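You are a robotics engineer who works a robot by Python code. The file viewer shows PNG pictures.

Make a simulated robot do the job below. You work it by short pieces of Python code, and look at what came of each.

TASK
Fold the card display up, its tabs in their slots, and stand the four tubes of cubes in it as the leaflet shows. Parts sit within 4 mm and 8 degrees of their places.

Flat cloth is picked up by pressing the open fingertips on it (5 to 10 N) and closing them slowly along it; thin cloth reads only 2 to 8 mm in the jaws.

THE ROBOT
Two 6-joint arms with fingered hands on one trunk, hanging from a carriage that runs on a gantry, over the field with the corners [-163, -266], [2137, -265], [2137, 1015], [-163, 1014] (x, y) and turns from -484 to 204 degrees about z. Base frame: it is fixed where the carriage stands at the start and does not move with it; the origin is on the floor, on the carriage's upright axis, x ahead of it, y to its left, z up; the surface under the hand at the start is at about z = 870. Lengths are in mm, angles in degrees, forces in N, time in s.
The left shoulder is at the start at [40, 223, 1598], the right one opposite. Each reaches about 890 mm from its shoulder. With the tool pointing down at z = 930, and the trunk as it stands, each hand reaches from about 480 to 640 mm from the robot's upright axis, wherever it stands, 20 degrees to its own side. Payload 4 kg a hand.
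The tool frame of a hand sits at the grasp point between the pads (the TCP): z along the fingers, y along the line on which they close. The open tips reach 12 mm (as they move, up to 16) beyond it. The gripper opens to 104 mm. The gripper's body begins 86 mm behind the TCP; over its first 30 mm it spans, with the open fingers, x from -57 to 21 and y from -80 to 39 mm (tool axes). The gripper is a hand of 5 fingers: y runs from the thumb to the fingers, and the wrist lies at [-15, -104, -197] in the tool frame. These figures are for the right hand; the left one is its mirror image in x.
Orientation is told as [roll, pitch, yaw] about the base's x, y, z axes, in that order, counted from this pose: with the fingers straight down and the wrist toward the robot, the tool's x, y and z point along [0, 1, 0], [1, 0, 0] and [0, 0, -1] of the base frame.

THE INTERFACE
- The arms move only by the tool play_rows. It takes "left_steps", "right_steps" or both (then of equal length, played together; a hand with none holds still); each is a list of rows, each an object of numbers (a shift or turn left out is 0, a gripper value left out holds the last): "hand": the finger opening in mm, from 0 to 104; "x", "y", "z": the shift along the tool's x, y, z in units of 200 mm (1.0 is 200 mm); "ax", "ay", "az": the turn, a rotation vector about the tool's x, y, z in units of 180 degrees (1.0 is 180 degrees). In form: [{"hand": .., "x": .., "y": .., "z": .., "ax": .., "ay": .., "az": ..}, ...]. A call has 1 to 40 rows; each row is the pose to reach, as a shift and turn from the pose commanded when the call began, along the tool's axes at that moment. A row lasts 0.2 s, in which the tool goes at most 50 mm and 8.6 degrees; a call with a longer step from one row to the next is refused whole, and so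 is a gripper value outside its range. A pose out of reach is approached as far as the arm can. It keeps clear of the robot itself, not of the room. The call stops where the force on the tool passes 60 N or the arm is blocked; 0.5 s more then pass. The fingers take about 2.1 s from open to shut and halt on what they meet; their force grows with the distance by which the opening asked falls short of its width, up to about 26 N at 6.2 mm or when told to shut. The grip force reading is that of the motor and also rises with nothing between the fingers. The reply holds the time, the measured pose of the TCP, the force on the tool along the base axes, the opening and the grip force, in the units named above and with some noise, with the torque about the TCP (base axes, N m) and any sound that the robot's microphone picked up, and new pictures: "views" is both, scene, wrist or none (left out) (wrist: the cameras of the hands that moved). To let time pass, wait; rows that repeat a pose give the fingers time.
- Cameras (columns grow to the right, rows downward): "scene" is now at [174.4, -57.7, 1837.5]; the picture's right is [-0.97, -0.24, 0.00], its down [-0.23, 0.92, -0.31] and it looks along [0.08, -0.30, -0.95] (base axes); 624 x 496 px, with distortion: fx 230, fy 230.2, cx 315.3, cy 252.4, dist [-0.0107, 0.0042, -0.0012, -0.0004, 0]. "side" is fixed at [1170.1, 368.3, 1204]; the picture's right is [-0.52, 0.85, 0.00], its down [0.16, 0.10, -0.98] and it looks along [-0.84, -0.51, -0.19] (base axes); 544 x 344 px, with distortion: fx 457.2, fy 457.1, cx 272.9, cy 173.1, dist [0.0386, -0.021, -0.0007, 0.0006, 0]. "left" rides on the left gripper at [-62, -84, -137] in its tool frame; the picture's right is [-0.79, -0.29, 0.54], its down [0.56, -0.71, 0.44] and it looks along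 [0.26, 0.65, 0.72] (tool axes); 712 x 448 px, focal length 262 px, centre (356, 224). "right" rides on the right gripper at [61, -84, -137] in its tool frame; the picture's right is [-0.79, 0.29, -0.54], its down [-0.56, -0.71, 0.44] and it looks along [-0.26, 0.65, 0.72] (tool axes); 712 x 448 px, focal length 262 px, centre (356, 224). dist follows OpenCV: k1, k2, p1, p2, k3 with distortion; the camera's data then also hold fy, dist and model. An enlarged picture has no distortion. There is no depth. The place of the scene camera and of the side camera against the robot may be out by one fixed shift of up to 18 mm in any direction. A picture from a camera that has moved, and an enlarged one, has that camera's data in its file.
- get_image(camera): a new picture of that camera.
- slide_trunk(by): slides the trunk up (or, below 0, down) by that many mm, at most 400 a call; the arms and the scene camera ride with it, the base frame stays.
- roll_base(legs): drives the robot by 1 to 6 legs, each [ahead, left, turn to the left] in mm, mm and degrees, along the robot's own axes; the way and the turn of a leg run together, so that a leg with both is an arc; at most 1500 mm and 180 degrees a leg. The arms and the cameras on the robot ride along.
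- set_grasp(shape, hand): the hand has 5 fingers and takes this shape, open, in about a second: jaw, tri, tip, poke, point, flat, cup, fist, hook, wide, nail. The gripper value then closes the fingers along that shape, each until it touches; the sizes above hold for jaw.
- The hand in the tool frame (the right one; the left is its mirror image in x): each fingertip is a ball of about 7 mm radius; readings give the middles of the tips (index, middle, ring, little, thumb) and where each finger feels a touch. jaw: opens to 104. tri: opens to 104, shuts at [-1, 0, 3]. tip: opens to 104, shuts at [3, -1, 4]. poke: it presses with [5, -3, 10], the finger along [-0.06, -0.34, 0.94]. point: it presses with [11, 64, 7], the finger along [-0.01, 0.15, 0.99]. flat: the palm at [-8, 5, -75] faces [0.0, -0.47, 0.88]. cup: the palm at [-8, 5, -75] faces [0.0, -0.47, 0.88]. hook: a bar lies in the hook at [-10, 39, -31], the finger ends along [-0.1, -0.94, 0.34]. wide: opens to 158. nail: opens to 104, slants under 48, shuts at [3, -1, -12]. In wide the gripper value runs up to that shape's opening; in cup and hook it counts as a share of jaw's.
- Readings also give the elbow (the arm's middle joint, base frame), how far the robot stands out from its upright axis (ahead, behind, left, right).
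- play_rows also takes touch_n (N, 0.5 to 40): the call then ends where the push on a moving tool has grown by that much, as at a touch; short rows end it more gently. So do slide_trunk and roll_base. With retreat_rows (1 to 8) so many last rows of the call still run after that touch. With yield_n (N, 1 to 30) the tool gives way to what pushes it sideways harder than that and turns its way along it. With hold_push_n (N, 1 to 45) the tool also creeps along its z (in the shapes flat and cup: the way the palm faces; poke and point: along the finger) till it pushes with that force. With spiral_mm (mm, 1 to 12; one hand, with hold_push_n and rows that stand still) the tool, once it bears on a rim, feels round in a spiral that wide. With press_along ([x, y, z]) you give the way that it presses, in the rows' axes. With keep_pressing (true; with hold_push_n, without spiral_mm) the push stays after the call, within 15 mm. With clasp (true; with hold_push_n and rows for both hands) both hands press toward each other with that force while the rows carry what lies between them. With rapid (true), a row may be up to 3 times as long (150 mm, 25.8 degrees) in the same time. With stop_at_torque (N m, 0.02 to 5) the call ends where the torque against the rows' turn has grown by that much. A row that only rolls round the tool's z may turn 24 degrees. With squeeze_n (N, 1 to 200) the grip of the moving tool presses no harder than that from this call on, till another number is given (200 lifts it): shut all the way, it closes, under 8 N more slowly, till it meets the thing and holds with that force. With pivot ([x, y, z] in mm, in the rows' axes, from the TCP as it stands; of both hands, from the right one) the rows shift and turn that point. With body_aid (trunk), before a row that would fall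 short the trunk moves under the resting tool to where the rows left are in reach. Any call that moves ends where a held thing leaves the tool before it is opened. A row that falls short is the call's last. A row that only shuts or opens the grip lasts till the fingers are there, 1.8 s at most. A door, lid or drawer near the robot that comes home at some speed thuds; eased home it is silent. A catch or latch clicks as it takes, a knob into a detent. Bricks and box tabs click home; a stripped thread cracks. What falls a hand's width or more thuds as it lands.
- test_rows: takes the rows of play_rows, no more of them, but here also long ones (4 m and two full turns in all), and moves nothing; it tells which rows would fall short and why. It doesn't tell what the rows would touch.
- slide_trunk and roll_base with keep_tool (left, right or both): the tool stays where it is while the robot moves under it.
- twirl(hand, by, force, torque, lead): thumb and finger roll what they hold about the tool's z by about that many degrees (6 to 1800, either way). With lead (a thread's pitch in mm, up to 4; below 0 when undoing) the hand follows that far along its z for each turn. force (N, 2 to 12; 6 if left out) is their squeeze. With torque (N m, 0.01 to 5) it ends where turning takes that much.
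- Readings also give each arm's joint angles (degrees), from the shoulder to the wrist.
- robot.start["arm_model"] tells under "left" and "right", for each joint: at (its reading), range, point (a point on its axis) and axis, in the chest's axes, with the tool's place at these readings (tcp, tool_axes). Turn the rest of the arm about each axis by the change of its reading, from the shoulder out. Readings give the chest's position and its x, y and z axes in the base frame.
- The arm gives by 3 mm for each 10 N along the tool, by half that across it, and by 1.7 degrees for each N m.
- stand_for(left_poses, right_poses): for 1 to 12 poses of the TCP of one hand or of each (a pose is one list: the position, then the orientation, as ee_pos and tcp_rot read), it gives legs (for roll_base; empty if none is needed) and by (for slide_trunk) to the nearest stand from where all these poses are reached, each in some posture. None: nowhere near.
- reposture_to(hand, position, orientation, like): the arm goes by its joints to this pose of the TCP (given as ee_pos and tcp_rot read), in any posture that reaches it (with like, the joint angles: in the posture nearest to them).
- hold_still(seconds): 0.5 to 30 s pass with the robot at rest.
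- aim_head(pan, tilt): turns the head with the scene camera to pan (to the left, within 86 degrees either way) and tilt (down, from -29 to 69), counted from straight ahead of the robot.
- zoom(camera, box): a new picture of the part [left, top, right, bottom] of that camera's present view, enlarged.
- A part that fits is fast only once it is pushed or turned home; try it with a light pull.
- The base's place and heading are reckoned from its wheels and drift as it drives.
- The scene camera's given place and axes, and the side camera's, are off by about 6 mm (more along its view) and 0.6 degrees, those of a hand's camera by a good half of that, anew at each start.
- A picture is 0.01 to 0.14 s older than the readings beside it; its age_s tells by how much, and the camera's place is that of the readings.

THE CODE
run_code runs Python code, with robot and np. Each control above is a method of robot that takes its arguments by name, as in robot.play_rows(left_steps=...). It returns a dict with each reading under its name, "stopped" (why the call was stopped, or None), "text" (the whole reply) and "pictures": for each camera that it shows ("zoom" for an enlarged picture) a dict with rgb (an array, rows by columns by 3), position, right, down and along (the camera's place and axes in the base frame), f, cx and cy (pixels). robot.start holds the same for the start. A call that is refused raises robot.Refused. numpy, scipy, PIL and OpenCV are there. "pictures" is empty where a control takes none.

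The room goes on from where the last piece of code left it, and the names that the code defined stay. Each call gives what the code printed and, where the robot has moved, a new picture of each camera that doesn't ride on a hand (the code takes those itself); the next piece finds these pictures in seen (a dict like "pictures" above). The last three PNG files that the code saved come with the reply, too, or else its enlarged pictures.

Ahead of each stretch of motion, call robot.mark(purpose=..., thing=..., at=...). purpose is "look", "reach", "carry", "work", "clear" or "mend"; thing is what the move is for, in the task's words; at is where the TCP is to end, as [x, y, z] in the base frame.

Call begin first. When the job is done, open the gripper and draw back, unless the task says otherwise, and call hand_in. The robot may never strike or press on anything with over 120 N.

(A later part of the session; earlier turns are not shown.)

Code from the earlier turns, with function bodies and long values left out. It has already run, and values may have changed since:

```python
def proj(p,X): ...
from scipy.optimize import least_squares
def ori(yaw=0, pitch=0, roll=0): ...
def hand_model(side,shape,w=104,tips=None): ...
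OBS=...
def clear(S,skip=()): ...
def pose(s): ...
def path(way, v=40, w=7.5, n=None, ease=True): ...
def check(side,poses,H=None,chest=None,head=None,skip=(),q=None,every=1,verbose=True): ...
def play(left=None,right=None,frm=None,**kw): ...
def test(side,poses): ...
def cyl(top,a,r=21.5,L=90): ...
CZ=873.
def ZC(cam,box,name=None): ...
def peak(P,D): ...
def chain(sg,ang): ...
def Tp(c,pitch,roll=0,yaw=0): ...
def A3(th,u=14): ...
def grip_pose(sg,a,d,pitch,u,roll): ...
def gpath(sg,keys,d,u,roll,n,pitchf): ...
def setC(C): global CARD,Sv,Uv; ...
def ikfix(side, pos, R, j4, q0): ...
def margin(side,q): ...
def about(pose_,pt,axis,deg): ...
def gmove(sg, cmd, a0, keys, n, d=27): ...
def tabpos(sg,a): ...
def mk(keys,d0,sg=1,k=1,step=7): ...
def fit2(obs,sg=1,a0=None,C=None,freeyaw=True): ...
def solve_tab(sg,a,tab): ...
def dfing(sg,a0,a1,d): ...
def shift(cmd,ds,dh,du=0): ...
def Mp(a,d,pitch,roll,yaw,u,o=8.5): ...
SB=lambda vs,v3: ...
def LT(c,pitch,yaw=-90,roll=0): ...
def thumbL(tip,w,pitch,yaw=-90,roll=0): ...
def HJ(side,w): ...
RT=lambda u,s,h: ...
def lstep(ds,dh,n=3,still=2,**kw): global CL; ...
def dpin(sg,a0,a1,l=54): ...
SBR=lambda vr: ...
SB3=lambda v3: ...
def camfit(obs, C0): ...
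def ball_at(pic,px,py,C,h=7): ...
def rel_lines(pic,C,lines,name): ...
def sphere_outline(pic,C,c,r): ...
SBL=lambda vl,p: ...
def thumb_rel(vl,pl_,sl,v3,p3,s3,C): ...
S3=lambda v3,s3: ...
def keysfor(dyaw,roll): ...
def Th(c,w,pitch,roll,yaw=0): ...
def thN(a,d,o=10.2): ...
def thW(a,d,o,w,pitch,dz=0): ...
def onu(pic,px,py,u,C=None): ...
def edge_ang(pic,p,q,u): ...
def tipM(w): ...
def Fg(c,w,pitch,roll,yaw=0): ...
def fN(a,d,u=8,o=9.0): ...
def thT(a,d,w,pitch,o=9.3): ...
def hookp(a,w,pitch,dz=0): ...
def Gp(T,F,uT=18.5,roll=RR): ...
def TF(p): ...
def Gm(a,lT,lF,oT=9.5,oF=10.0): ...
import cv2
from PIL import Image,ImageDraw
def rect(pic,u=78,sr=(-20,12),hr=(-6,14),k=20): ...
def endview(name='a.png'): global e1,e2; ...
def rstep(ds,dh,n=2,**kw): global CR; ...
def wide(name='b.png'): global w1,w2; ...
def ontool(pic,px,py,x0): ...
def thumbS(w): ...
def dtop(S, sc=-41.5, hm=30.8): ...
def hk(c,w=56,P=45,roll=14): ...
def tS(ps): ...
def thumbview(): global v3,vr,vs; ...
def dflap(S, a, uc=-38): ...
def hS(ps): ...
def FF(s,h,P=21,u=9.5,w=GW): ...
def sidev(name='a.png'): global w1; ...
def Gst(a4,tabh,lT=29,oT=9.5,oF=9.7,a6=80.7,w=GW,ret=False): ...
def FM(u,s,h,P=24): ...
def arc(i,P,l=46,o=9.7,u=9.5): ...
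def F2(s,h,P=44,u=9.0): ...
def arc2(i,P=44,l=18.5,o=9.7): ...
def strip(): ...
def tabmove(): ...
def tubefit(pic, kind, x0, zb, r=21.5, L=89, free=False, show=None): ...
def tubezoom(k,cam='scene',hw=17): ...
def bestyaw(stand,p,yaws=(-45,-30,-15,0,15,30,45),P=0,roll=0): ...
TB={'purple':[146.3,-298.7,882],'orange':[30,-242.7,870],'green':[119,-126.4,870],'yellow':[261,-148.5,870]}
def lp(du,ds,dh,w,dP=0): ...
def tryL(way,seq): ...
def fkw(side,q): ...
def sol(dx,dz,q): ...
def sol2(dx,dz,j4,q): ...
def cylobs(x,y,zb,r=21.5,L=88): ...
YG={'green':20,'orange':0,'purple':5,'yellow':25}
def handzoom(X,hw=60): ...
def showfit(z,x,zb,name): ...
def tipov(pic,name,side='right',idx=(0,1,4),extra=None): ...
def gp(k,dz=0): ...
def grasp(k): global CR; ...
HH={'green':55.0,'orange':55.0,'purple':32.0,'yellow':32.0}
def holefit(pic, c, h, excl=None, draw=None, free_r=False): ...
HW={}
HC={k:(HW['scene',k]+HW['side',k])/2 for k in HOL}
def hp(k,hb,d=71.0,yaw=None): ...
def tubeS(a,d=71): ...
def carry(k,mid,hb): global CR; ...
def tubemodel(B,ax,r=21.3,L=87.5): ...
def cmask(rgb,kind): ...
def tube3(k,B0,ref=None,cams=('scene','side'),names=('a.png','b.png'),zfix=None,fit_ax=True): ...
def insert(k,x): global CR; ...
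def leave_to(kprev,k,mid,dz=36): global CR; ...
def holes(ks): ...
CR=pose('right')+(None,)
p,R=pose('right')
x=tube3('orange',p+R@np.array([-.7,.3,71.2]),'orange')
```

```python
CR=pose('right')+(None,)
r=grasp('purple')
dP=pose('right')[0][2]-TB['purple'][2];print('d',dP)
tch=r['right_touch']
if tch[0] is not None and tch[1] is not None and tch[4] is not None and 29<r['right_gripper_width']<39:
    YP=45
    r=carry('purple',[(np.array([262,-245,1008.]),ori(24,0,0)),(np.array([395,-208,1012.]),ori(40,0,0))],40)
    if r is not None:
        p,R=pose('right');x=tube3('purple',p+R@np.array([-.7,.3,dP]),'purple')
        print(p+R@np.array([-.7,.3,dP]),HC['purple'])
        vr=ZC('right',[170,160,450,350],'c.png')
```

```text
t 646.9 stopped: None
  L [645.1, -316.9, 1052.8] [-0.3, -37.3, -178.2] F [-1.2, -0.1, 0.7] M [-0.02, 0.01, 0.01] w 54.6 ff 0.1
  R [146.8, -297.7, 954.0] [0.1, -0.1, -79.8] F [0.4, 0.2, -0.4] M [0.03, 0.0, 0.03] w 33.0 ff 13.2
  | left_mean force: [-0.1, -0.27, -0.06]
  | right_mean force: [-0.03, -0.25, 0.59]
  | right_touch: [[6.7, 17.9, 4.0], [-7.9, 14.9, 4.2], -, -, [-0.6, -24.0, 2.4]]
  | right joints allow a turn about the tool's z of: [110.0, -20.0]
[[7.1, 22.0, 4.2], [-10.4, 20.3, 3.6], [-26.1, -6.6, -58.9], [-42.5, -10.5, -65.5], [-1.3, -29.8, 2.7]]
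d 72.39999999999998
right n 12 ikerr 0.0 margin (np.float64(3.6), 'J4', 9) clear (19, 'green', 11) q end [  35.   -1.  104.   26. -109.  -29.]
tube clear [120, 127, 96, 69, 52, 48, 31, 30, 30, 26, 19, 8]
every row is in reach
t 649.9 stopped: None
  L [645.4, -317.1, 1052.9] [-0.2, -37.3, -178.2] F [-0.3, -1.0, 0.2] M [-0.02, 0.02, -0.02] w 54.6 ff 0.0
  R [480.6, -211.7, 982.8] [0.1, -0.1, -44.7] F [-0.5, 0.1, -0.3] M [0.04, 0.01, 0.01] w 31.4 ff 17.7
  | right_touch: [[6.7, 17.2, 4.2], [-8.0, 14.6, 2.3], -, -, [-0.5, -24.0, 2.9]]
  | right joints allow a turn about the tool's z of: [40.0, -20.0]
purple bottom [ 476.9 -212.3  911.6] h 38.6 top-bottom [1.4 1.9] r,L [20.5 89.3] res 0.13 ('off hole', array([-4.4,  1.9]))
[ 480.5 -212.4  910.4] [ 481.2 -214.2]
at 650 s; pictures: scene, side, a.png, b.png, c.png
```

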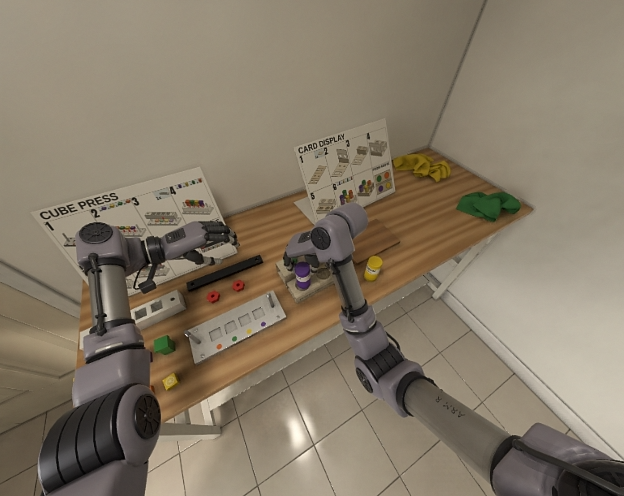

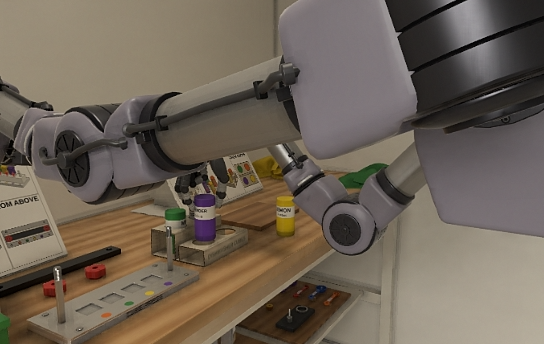

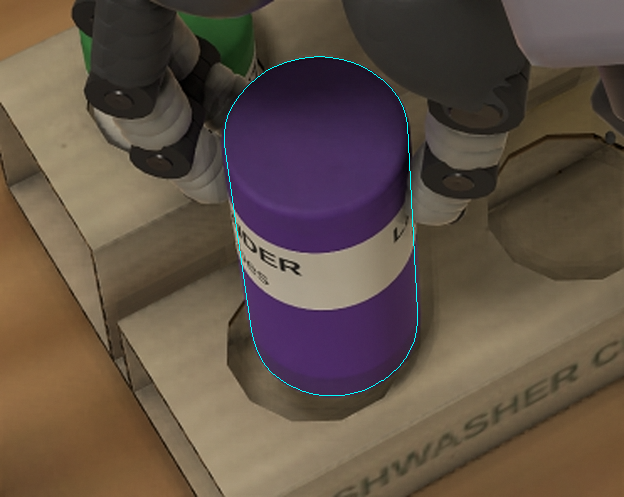

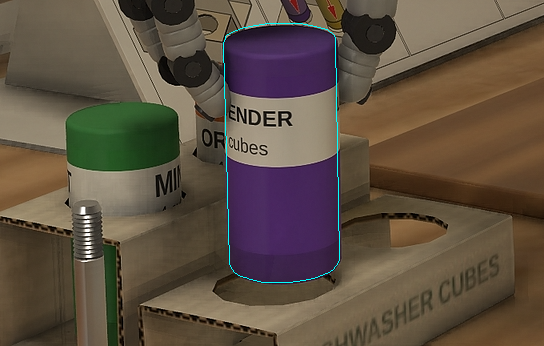

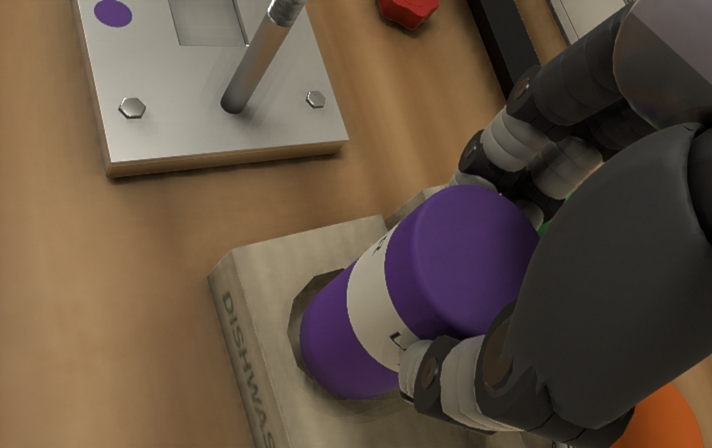

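```python
print(x, HC, pose('right'))
ZC('scene',[275,225,345,300]); ZC('side',[140,185,240,265])
```

```text
[ 476.9 -212.3  911.6    1.4    1.9   20.5   89.3] {'green': array([ 483.9, -285.1]), 'orange': array([ 408. , -287.7]), 'purple': array([ 481.2, -214.2]), 'yellow': array([ 405.3, -217. ])} (array([ 480.6, -211.7,  982.8]), array([[ 0.7,  0.7,  0. ],
       [ 0.7, -0.7,  0. ],
       [ 0. ,  0. , -1. ]]))
at 650 s; pictures: 1015_zoom.png, 1016_zoom.png
```

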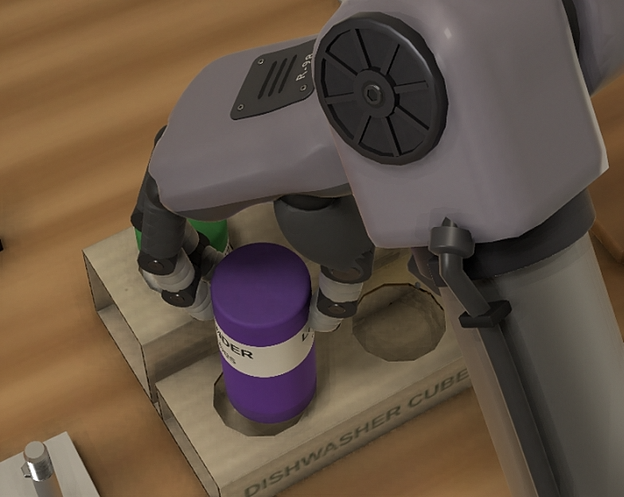

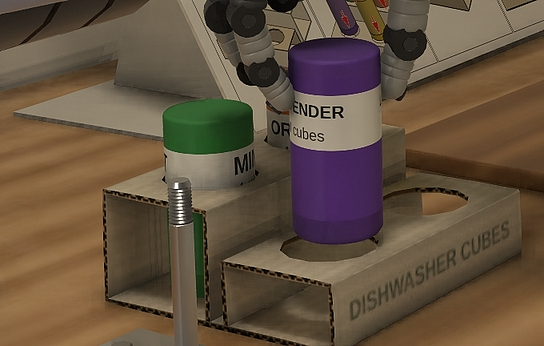

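```python
print(HH)
robot.mark(purpose='carry',thing='purple tube of cubes',at=[float(v) for v in hp('purple',0)[0]])
r=insert('purple',x)
print(r['text'][:900])
ZC('scene',[275,225,345,300]); ZC('side',[140,185,240,265])
```

```text
{'green': 55.0, 'orange': 55.0, 'purple': 32.0, 'yellow': 32.0}
t 652.6 stopped: stopped in row 8 (right hand): the force on the tool changed by as much as was asked; the commanded pose now lies on the row's line, as far along as the tool got
  L [645.1, -317.1, 1052.9] [-0.3, -37.3, -178.2] F [0.1, -0.8, 0.5] M [0.03, 0.02, -0.03] w 54.6 ff 0.0
  R [484.5, -215.2, 945.8] [0.1, -0.1, -44.7] F [0.0, -1.0, 0.4] M [-0.02, -0.03, 0.03] w 30.5 ff 17.7
  | right_touch: [[6.6, 16.9, 4.8], [-7.3, 14.5, 3.6], -, -, [-0.5, -23.7, 2.8]]
  | right joints allow a turn about the tool's z of: [40.0, -30.0]
  | stopped in row 8 (right hand): the force on the tool changed by as much as was asked; the commanded pose now lies on the row's line, as far along as the tool got
TCP h 72.8
time_s: 652.6
left_ee_pos: [645.1, -317.1, 1052.9]
left_tcp_rot: [-0.3, -37.3, -178.2]
left_ft_force: [0.1, -0.8, 0.5]
left_moment: [0.03, 0.02, -0.03]
left_gripper_width: 54.6
left_finger_force: 0.0
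left_shape: jaw
left_fingertips: [[-9.2, 35.1, 3.8], [10.8, 34.1, 4.8], [29.4, 35.4, 0.0], [49.6, 34.9, -12.0], [0.2, -35.1, 2.2]]
left_joint angles: [68.1, -6.3, 0.0, 37.4, 70.8, -88.7, -73.2]
left_elbow: [856.1, -4.9, 1150.7]
right_ee_pos: [484.5, -215.2, 945.8]
right_tcp_rot: [0.1, -0.1, -44.7]
right_ft_force: [0.0, -1.0, 0.4]
right_moment: [-0.02, -0.03, 0.03]
right_gripper_width: 30.5
right_finger_force: 17.7
right_shape: tri
right_fingertips: [[7.2, 22.0, 3.8], [-10.2, 19.0, 3.8], [-26.2, -4.9, -65.7], [-42.8, -7.1, -71.3], [-0.7, -28.7, 3.0]]
right_touch: [[6.6, 16.9, 4.8], [-7.3, 14.5, 3.6], -, -, [-0.5, -23.7, 2.8]]
right_joint angles: [31.5, -1.2, 0.0, 101.8, 24.6, -103.7, -31.8]
r
at 653 s; pictures: scene, side, 1018_zoom.png, 1019_zoom.png
```

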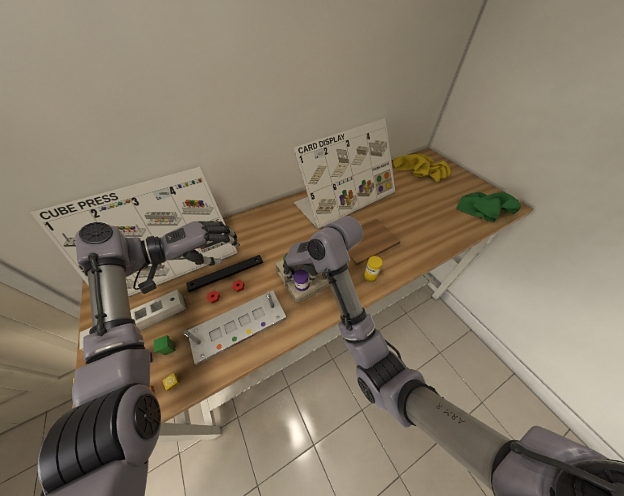

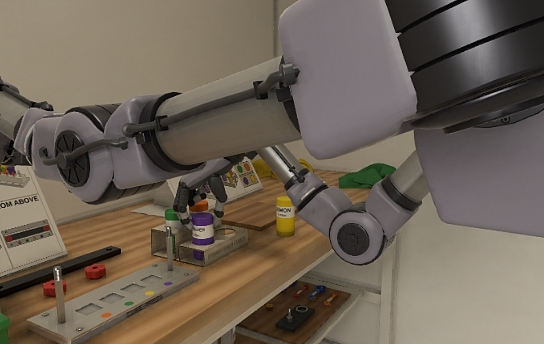

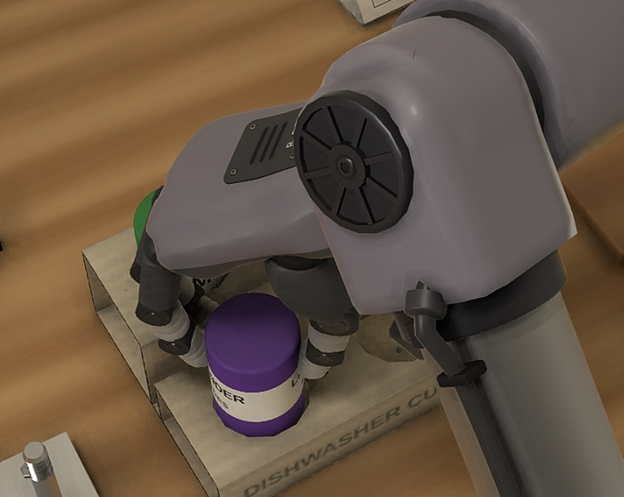

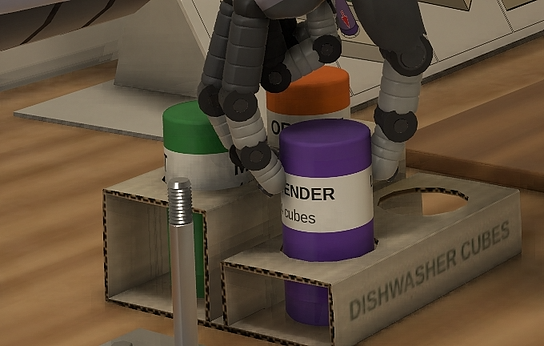

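```python
print(TB['yellow'],YG['yellow'],gp('yellow')[0])
r=leave_to('purple','yellow',[(np.array([380,-190,1012.]),ori(35,0,0))])
CR=pose('right')+(None,)
ZC('scene',[275,225,395,310]); ZC('side',[140,175,320,275])
```

```text
[262.3, -148.3, 870] 25 [ 262.7 -147.5  943. ]
right n 10 ikerr 0.0 margin (np.float64(4.6), 'J4', 3) clear (6, 'purple', 0) q end [ 13.  51. 115.  60. -81.  -2.]
[(6, 'purple'), (8, 'purple'), (26, 'purple'), (35, 'purple'), (49, 'purple'), (63, 'orange'), (49, 'yellow'), (40, 'yellow'), (31, 'yellow'), (17, 'yellow')]
every row is in reach
t 655.1 stopped: None
  L [645.0, -317.0, 1052.8] [-0.3, -37.3, -178.2] F [0.5, 0.2, -0.4] M [-0.01, -0.03, 0.01] w 54.6 ff 0.1
  R [469.9, -211.1, 994.1] [0.0, -0.1, -46.1] F [0.6, 0.4, -0.1] M [0.03, 0.03, 0.01] w 62.9 ff 0.1
  | right joints allow a turn about the tool's z of: [50.0, -20.0]
t 657.0 stopped: None
  L [645.4, -316.9, 1052.9] [-0.3, -37.3, -178.2] F [-0.2, -1.0, -0.7] M [0.02, -0.01, 0.01] w 54.6 ff 0.1
  R [264.2, -146.6, 978.3] [-0.1, 0.3, -65.1] F [-0.5, 0.3, -0.1] M [0.02, 0.03, 0.0] w 62.9 ff 0.1
  | right joints allow a turn about the tool's z of: [100.0, -60.0]
at 657 s; pictures: scene, side, 1024_zoom.png, 1025_zoom.png
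```

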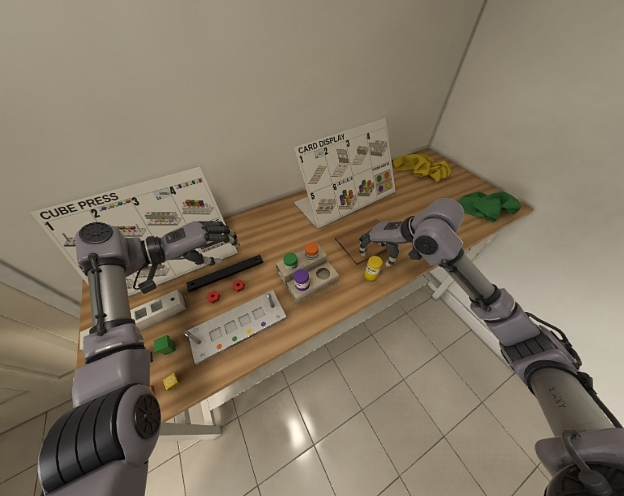

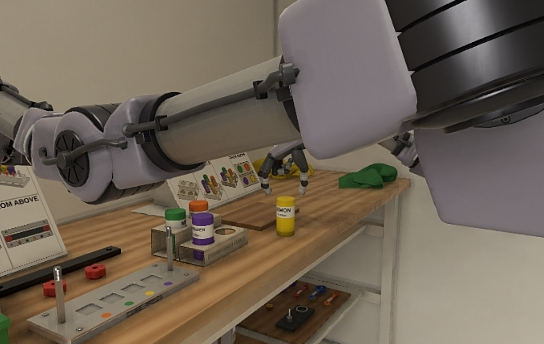

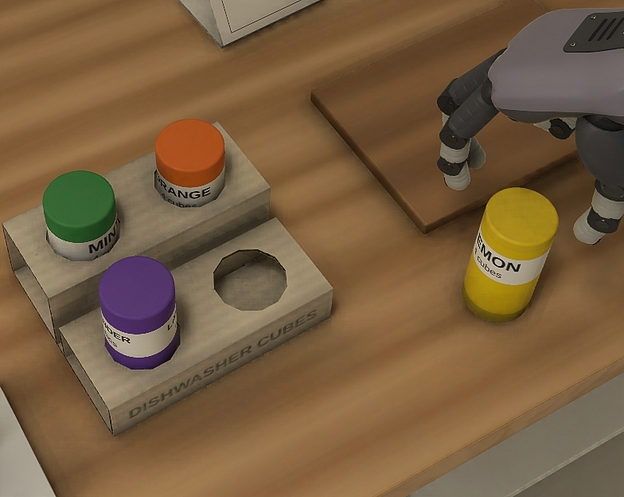

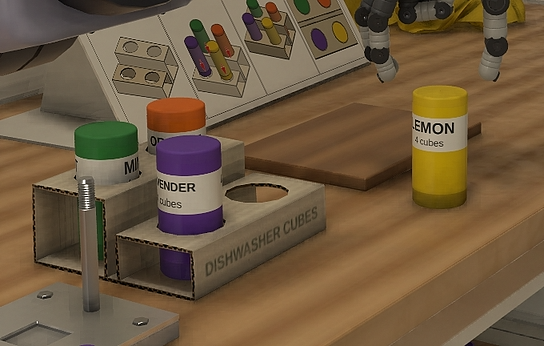

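```python
xy=tube3('yellow',np.array(TB['yellow'],float),None,zfix=1.0)
old=HC['yellow'].copy()
holes(['yellow']); print(old,HC['yellow'],HW['scene','yellow'],HW['side','yellow'])
```

```text
yellow bottom [ 261.4 -148.3  869.2] h -3.8 top-bottom [-0.4 -0.2] r,L [21.3 89. ] res 0.10 
scene yellow [-0.3  0.1] 22.24 36 0.11
side yellow [-0.   0.1] 21.8 34 0.2
[ 405.3 -217. ] [ 405.2 -216.9] [ 404.5 -217.3] [ 405.9 -216.5]
at 657 s; pictures: a.png, b.png
```

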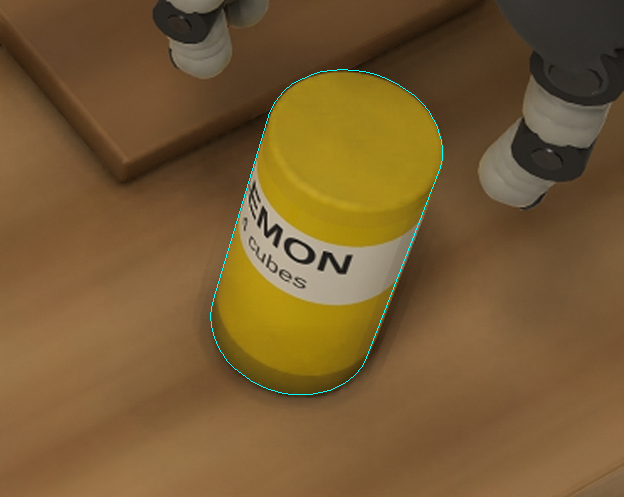

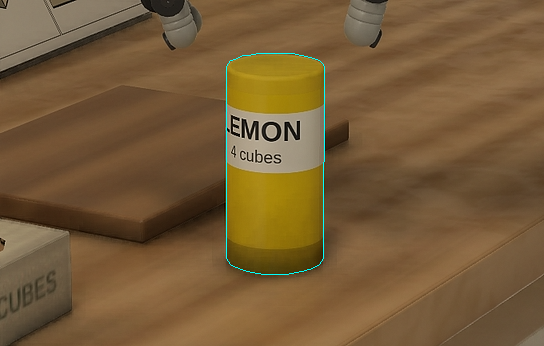

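```python
r=grasp('yellow')
d=pose('right')[0][2]-TB['yellow'][2]; print(d)
ZC('scene',[345,235,405,295]); ZC('side',[245,175,330,245])
```

```text
t 660.0 stopped: None
  L [645.2, -317.0, 1052.9] [-0.2, -37.3, -178.2] F [0.2, -1.1, 1.0] M [0.01, 0.02, 0.04] w 54.6 ff 0.1
  R [264.6, -147.0, 944.1] [0.1, 0.0, -65.0] F [0.2, -0.1, 1.1] M [0.0, 0.01, 0.0] w 34.2 ff 12.4
  | left_mean force: [-0.06, -0.42, -0.08]
  | right_mean force: [0.05, 0.03, 0.5]
  | right_touch: [[6.9, 18.7, 4.2], [-8.1, 17.4, 4.6], -, -, [0.2, -23.0, 2.7]]
  | right joints allow a turn about the tool's z of: [110.0, -60.0]
[[8.3, 22.8, 3.7], [-10.2, 22.1, 4.0], [-26.4, -6.8, -58.7], [-42.4, -9.8, -65.7], [0.1, -27.9, 3.1]]
74.10000000000002
at 660 s; pictures: scene, side, 1034_zoom.png, 1035_zoom.png
```

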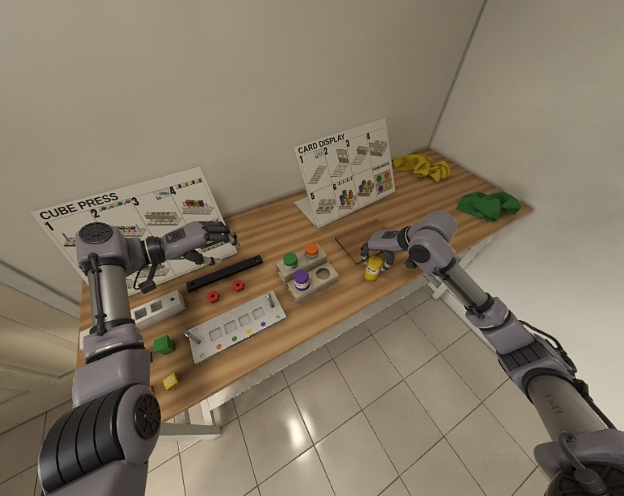

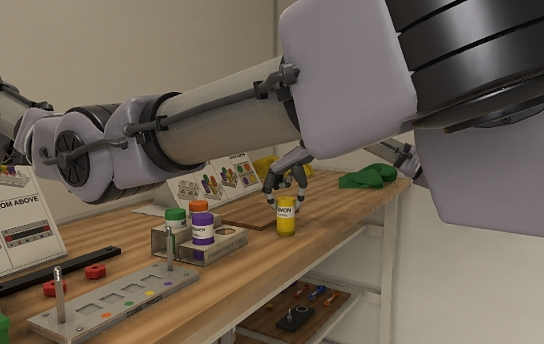

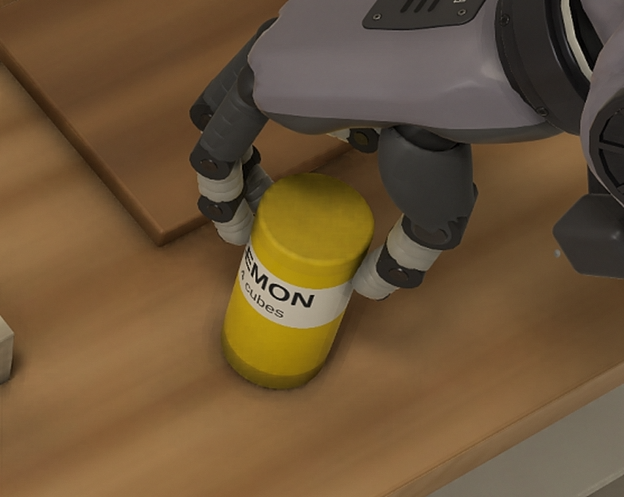

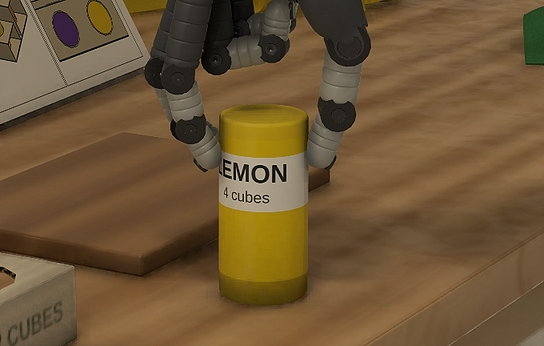

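```python
keep=HC['yellow'].copy(); HC['yellow']=keep+np.array([2.5,-1.0])
r=carry('yellow',[(np.array([335,-182,1005.]),ori(35,0,0))],42)
HC['yellow']=keep
p,R=pose('right'); x=tube3('yellow',p+R@np.array([-.7,.3,d]),'yellow')
```

```text
right n 7 ikerr 0.0 margin (np.float64(7.0), 'J4', 5) clear (20, 'orange', 6) q end [  35.   14.  103.   40. -106.  -27.]
tube clear [85, 70, 42, 30, 31, 18, 10]
every row is in reach
t 662.1 stopped: None
  L [645.2, -317.0, 1052.9] [-0.3, -37.3, -178.2] F [0.4, 0.4, 0.1] M [-0.04, 0.01, 0.0] w 54.6 ff 0.0
  R [407.5, -216.8, 986.3] [0.0, -0.3, -45.1] F [0.1, 0.4, -2.5] M [0.03, 0.02, 0.01] w 32.1 ff 17.9
  | right_touch: [[5.7, 19.6, 3.5], [-8.1, 17.0, 3.9], -, -, [1.1, -23.0, 3.3]]
  | right joints allow a turn about the tool's z of: [130.0, -30.0]
yellow bottom [ 407.  -217.5  913.2] h 40.2 top-bottom [-0.5 -0.6] r,L [21.  88.7] res 0.14 ('off hole', array([ 1.8, -0.6]))
at 662 s; pictures: scene, side, a.png, b.png
```

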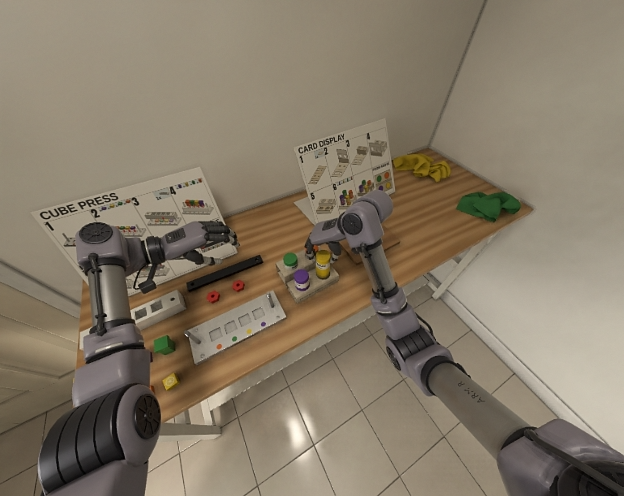

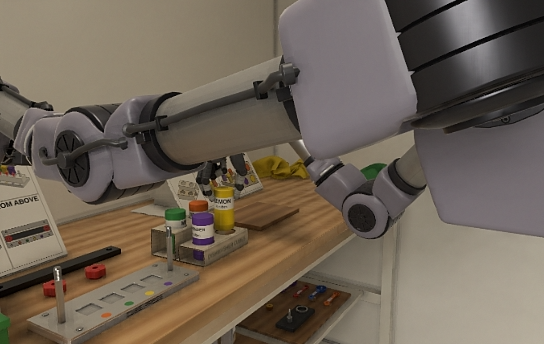

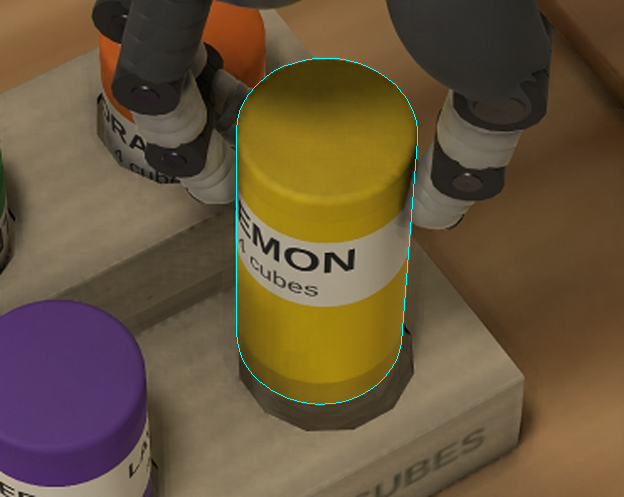

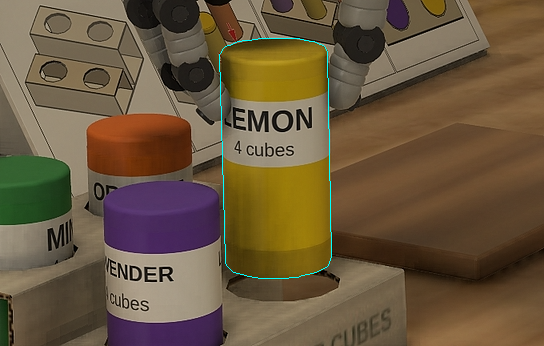

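```python
robot.mark(purpose='carry',thing='yellow tube of cubes',at=[float(v) for v in hp('yellow',0)[0]])
r=insert('yellow',x)
ZC('scene',[275,225,345,300]); ZC('side',[140,185,255,272])
```

```text
t 664.9 stopped: stopped in row 8 (right hand): the force on the tool changed by as much as was asked; the commanded pose now lies on the row's line, as far along as the tool got
  L [645.3, -316.9, 1052.8] [-0.3, -37.3, -178.2] F [0.7, -1.4, 0.2] M [0.01, 0.01, 0.0] w 54.6 ff 0.0
  R [406.1, -216.8, 946.5] [0.0, -0.3, -45.1] F [0.5, 0.4, -0.1] M [0.0, -0.01, 0.01] w 32.0 ff 18.1
  | right_touch: [[5.8, 17.9, 3.6], [-7.9, 16.5, 3.2], -, -, [0.3, -22.6, 2.7]]
  | right joints allow a turn about the tool's z of: [140.0, -40.0]
  | stopped in row 8 (right hand): the force on the tool changed by as much as was asked; the commanded pose now lies on the row's line, as far along as the tool got
TCP h 73.5
at 665 s; pictures: scene, side, 1045_zoom.png, 1046_zoom.png
```

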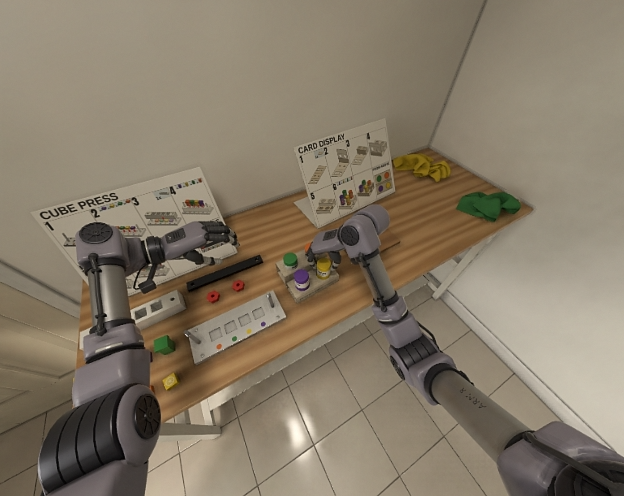

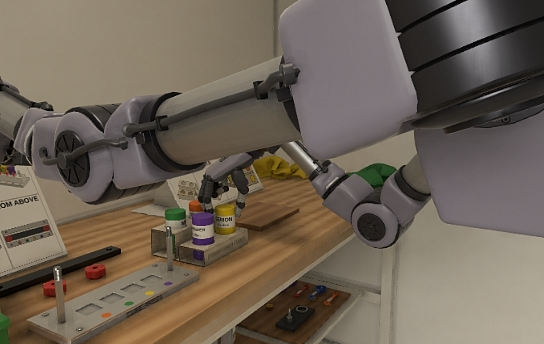

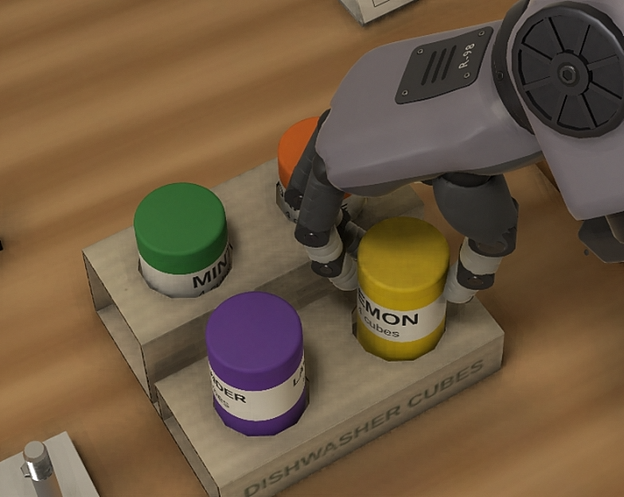

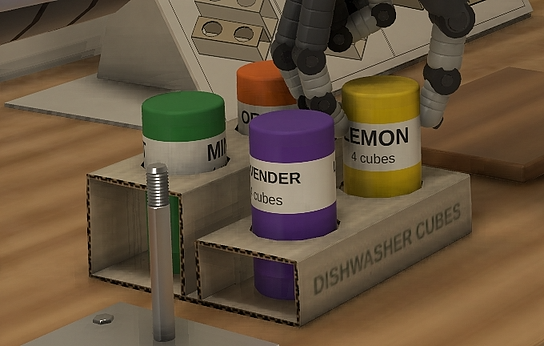

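```python
OBS['yellow']=cylobs(*HC['yellow'],CZ)
end=(np.array([300,-130,1060.]),ori(35,0,0))
pp=[CR[:2]+(62,)]*2+[a[:2]+(62,) for a in path([CR[:2],shift(CR[:2],0,38),end],v=38,w=6)]
pp=pp[:4]+[a[:2]+(80,) for a in pp[4:]]
H=hand_model('right','jaw',tips=[[9,38,3.5],[-10,38,3.5],[-26,-7,-58],[-42,-10,-63],[0,-39,2.5]])
Ss,q=check('right',pp[1:],H);cl=[clear(S) for S in Ss];print(cl);t=test('right',pp);print(t.split('\n')[0][:200]);print([a[0].round() for a in pp])
if 'every row' in t and min(c[0] for c in cl)>=3:
    robot.mark(purpose='clear',thing='yellow tube of cubes',at=[float(v) for v in end[0]])
    r=play(right=pp,frm={'right':CR[:2]});CR=pp[-1][:2]+(None,)
ZC('scene',[272,235,348,308]); ZC('side',[140,190,255,272])
```

```text
right n 8 ikerr 0.1 margin (np.float64(5.8), 'J4', 3) clear (8, 'yellow', 0) q end [ 23.  54. 121.  72. -91.  -1.]
[(8, 'yellow'), (10, 'yellow'), (31, 'yellow'), (55, 'yellow'), (72, 'yellow'), (86, 'yellow'), (105, 'yellow'), (115, 'yellow')]
every row is in reach
[array([ 406., -217.,  946.]), array([ 406., -217.,  946.]), array([ 406., -217.,  965.]), array([ 404., -215., 1000.]), array([ 387., -201., 1026.]), array([ 364., -182., 1043.]), array([ 338., -161., 1054.]), array([ 312., -140., 1059.]), array([ 300., -130., 1060.])]
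t 668.4 stopped: None
  L [645.3, -317.0, 1052.9] [-0.3, -37.3, -178.2] F [-0.6, 0.2, 0.2] M [0.01, 0.01, 0.0] w 54.6 ff 0.1
  R [300.0, -129.2, 1059.2] [0.0, 0.4, -54.9] F [-0.3, -0.2, 0.3] M [0.02, 0.0, 0.01] w 77.5 ff 0.0
  | right joints allow a turn about the tool's z of: [40.0, -40.0]
at 668 s; pictures: scene, side, 1050_zoom.png, 1051_zoom.png
```

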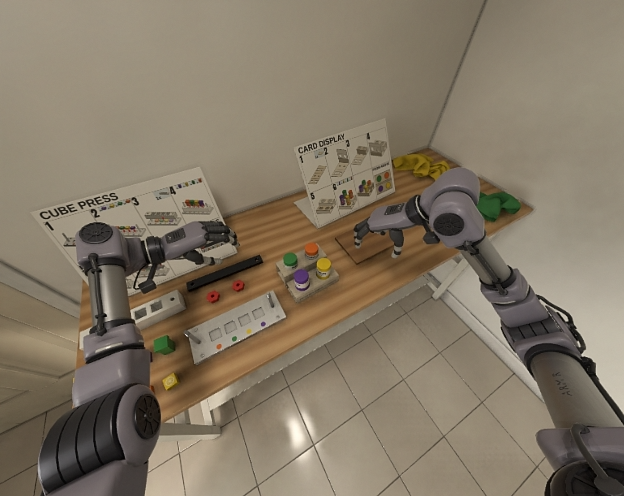

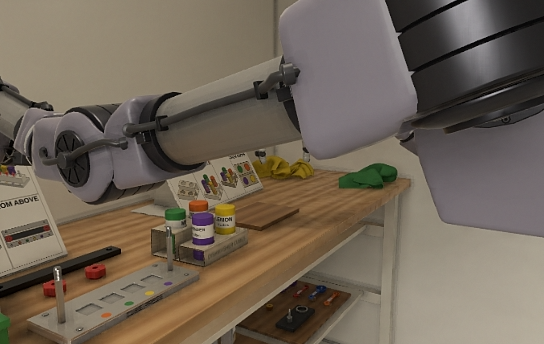

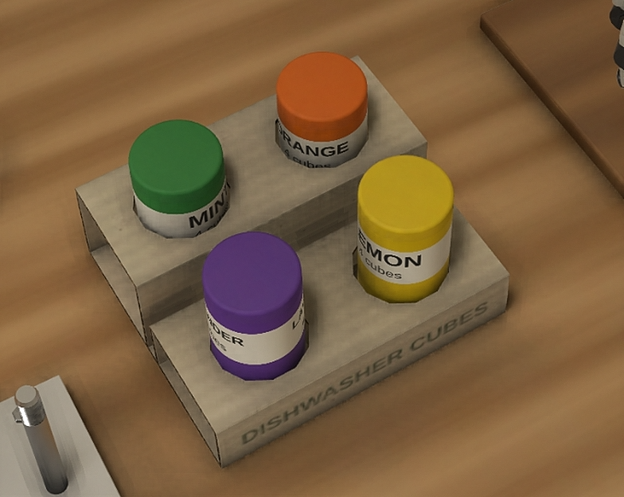

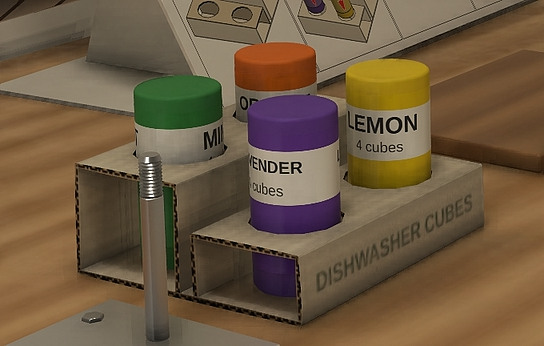

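```python
zs={'scene':ZC('scene',[272,235,348,308]),'side':ZC('side',[140,190,255,272])}
D_=np.radians(np.arange(0,360,7.5));D_=np.c_[np.cos(D_),np.sin(D_)]
for k in ['green','orange','purple','yellow']:
    data=[]
    for cam,z in zs.items():
        off=np.r_[HW[cam,k]-HC[k],0]
        m=cv2.morphologyEx(cmask(z['rgb'],k).astype(np.uint8),cv2.MORPH_OPEN,np.ones((3,3),np.uint8))
        g=np.zeros_like(m);cv2.fillConvexPoly(g,cv2.convexHull(proj(z,np.vstack(cyl(np.r_[HC[k],CZ+93],[0,0,1],26,22))).astype(np.int32)),1);m&=g
        ys,xs=np.nonzero(m);h=cv2.convexHull(np.c_[xs,ys].astype(np.float32))[:,0]
        sel=D_[:,1]<-0.15
        data.append((z,off,(h@D_.T).max(0)+.5,sel,np.linalg.norm(np.r_[HC[k],CZ+80]-z['position'])/z['f']))
    def f(v):
        return np.concatenate([(((proj(z,np.vstack(tubemodel(v+off,[0,0,1],21.3,88.5)))@D_.T).max(0)-sup)*kk)[sel] for z,off,sup,sel,kk in data])
    s=least_squares(f,np.r_[HC[k],CZ],loss='cauchy',f_scale=.4)
    print(k,'top off hole',(s.x[:2]-HC[k]).round(1),'bottom h',round(s.x[2]-CZ,1),'res',np.median(abs(s.fun)).round(2))
Image.fromarray(ZC('scene',[290,115,405,230])['rgb']).save('a.png')
Image.fromarray(ZC('scene',[335,155,400,215])['rgb']).save('b.png')
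Image.fromarray(ZC('side',[143,218,203,272])['rgb']).save('c.png')
```

```text
green top off hole [-0.  -0.7] bottom h 0.1 res 0.11
orange top off hole [-1.3 -1.7] bottom h -0.4 res 0.15
purple top off hole [1.1 0.1] bottom h -0.2 res 0.11
yellow top off hole [-1.3  0.1] bottom h 0.5 res 0.14
at 668 s; pictures: a.png, b.png, c.png
```

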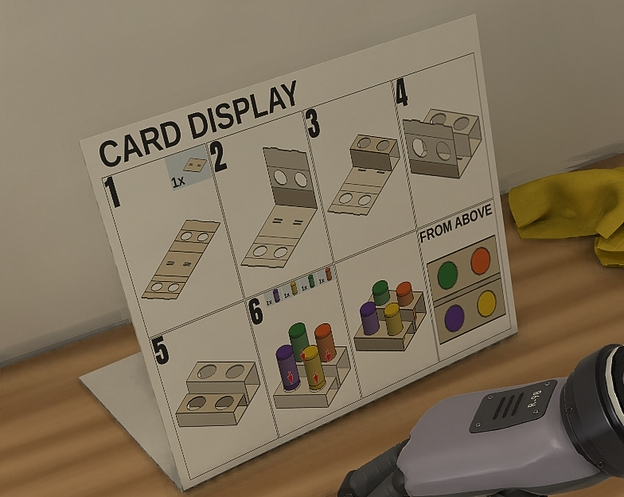

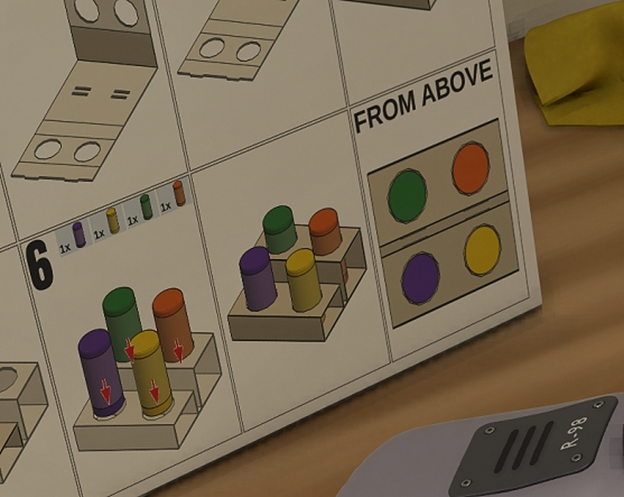

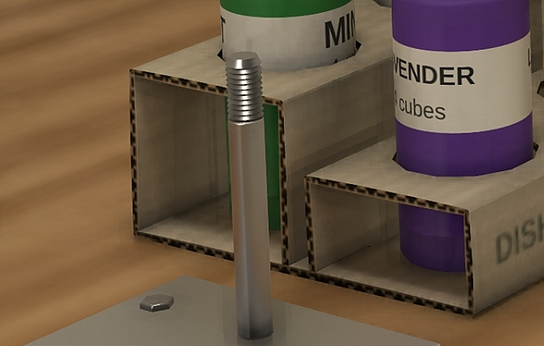

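Request:
hand_in()

```text
Handed in.
```

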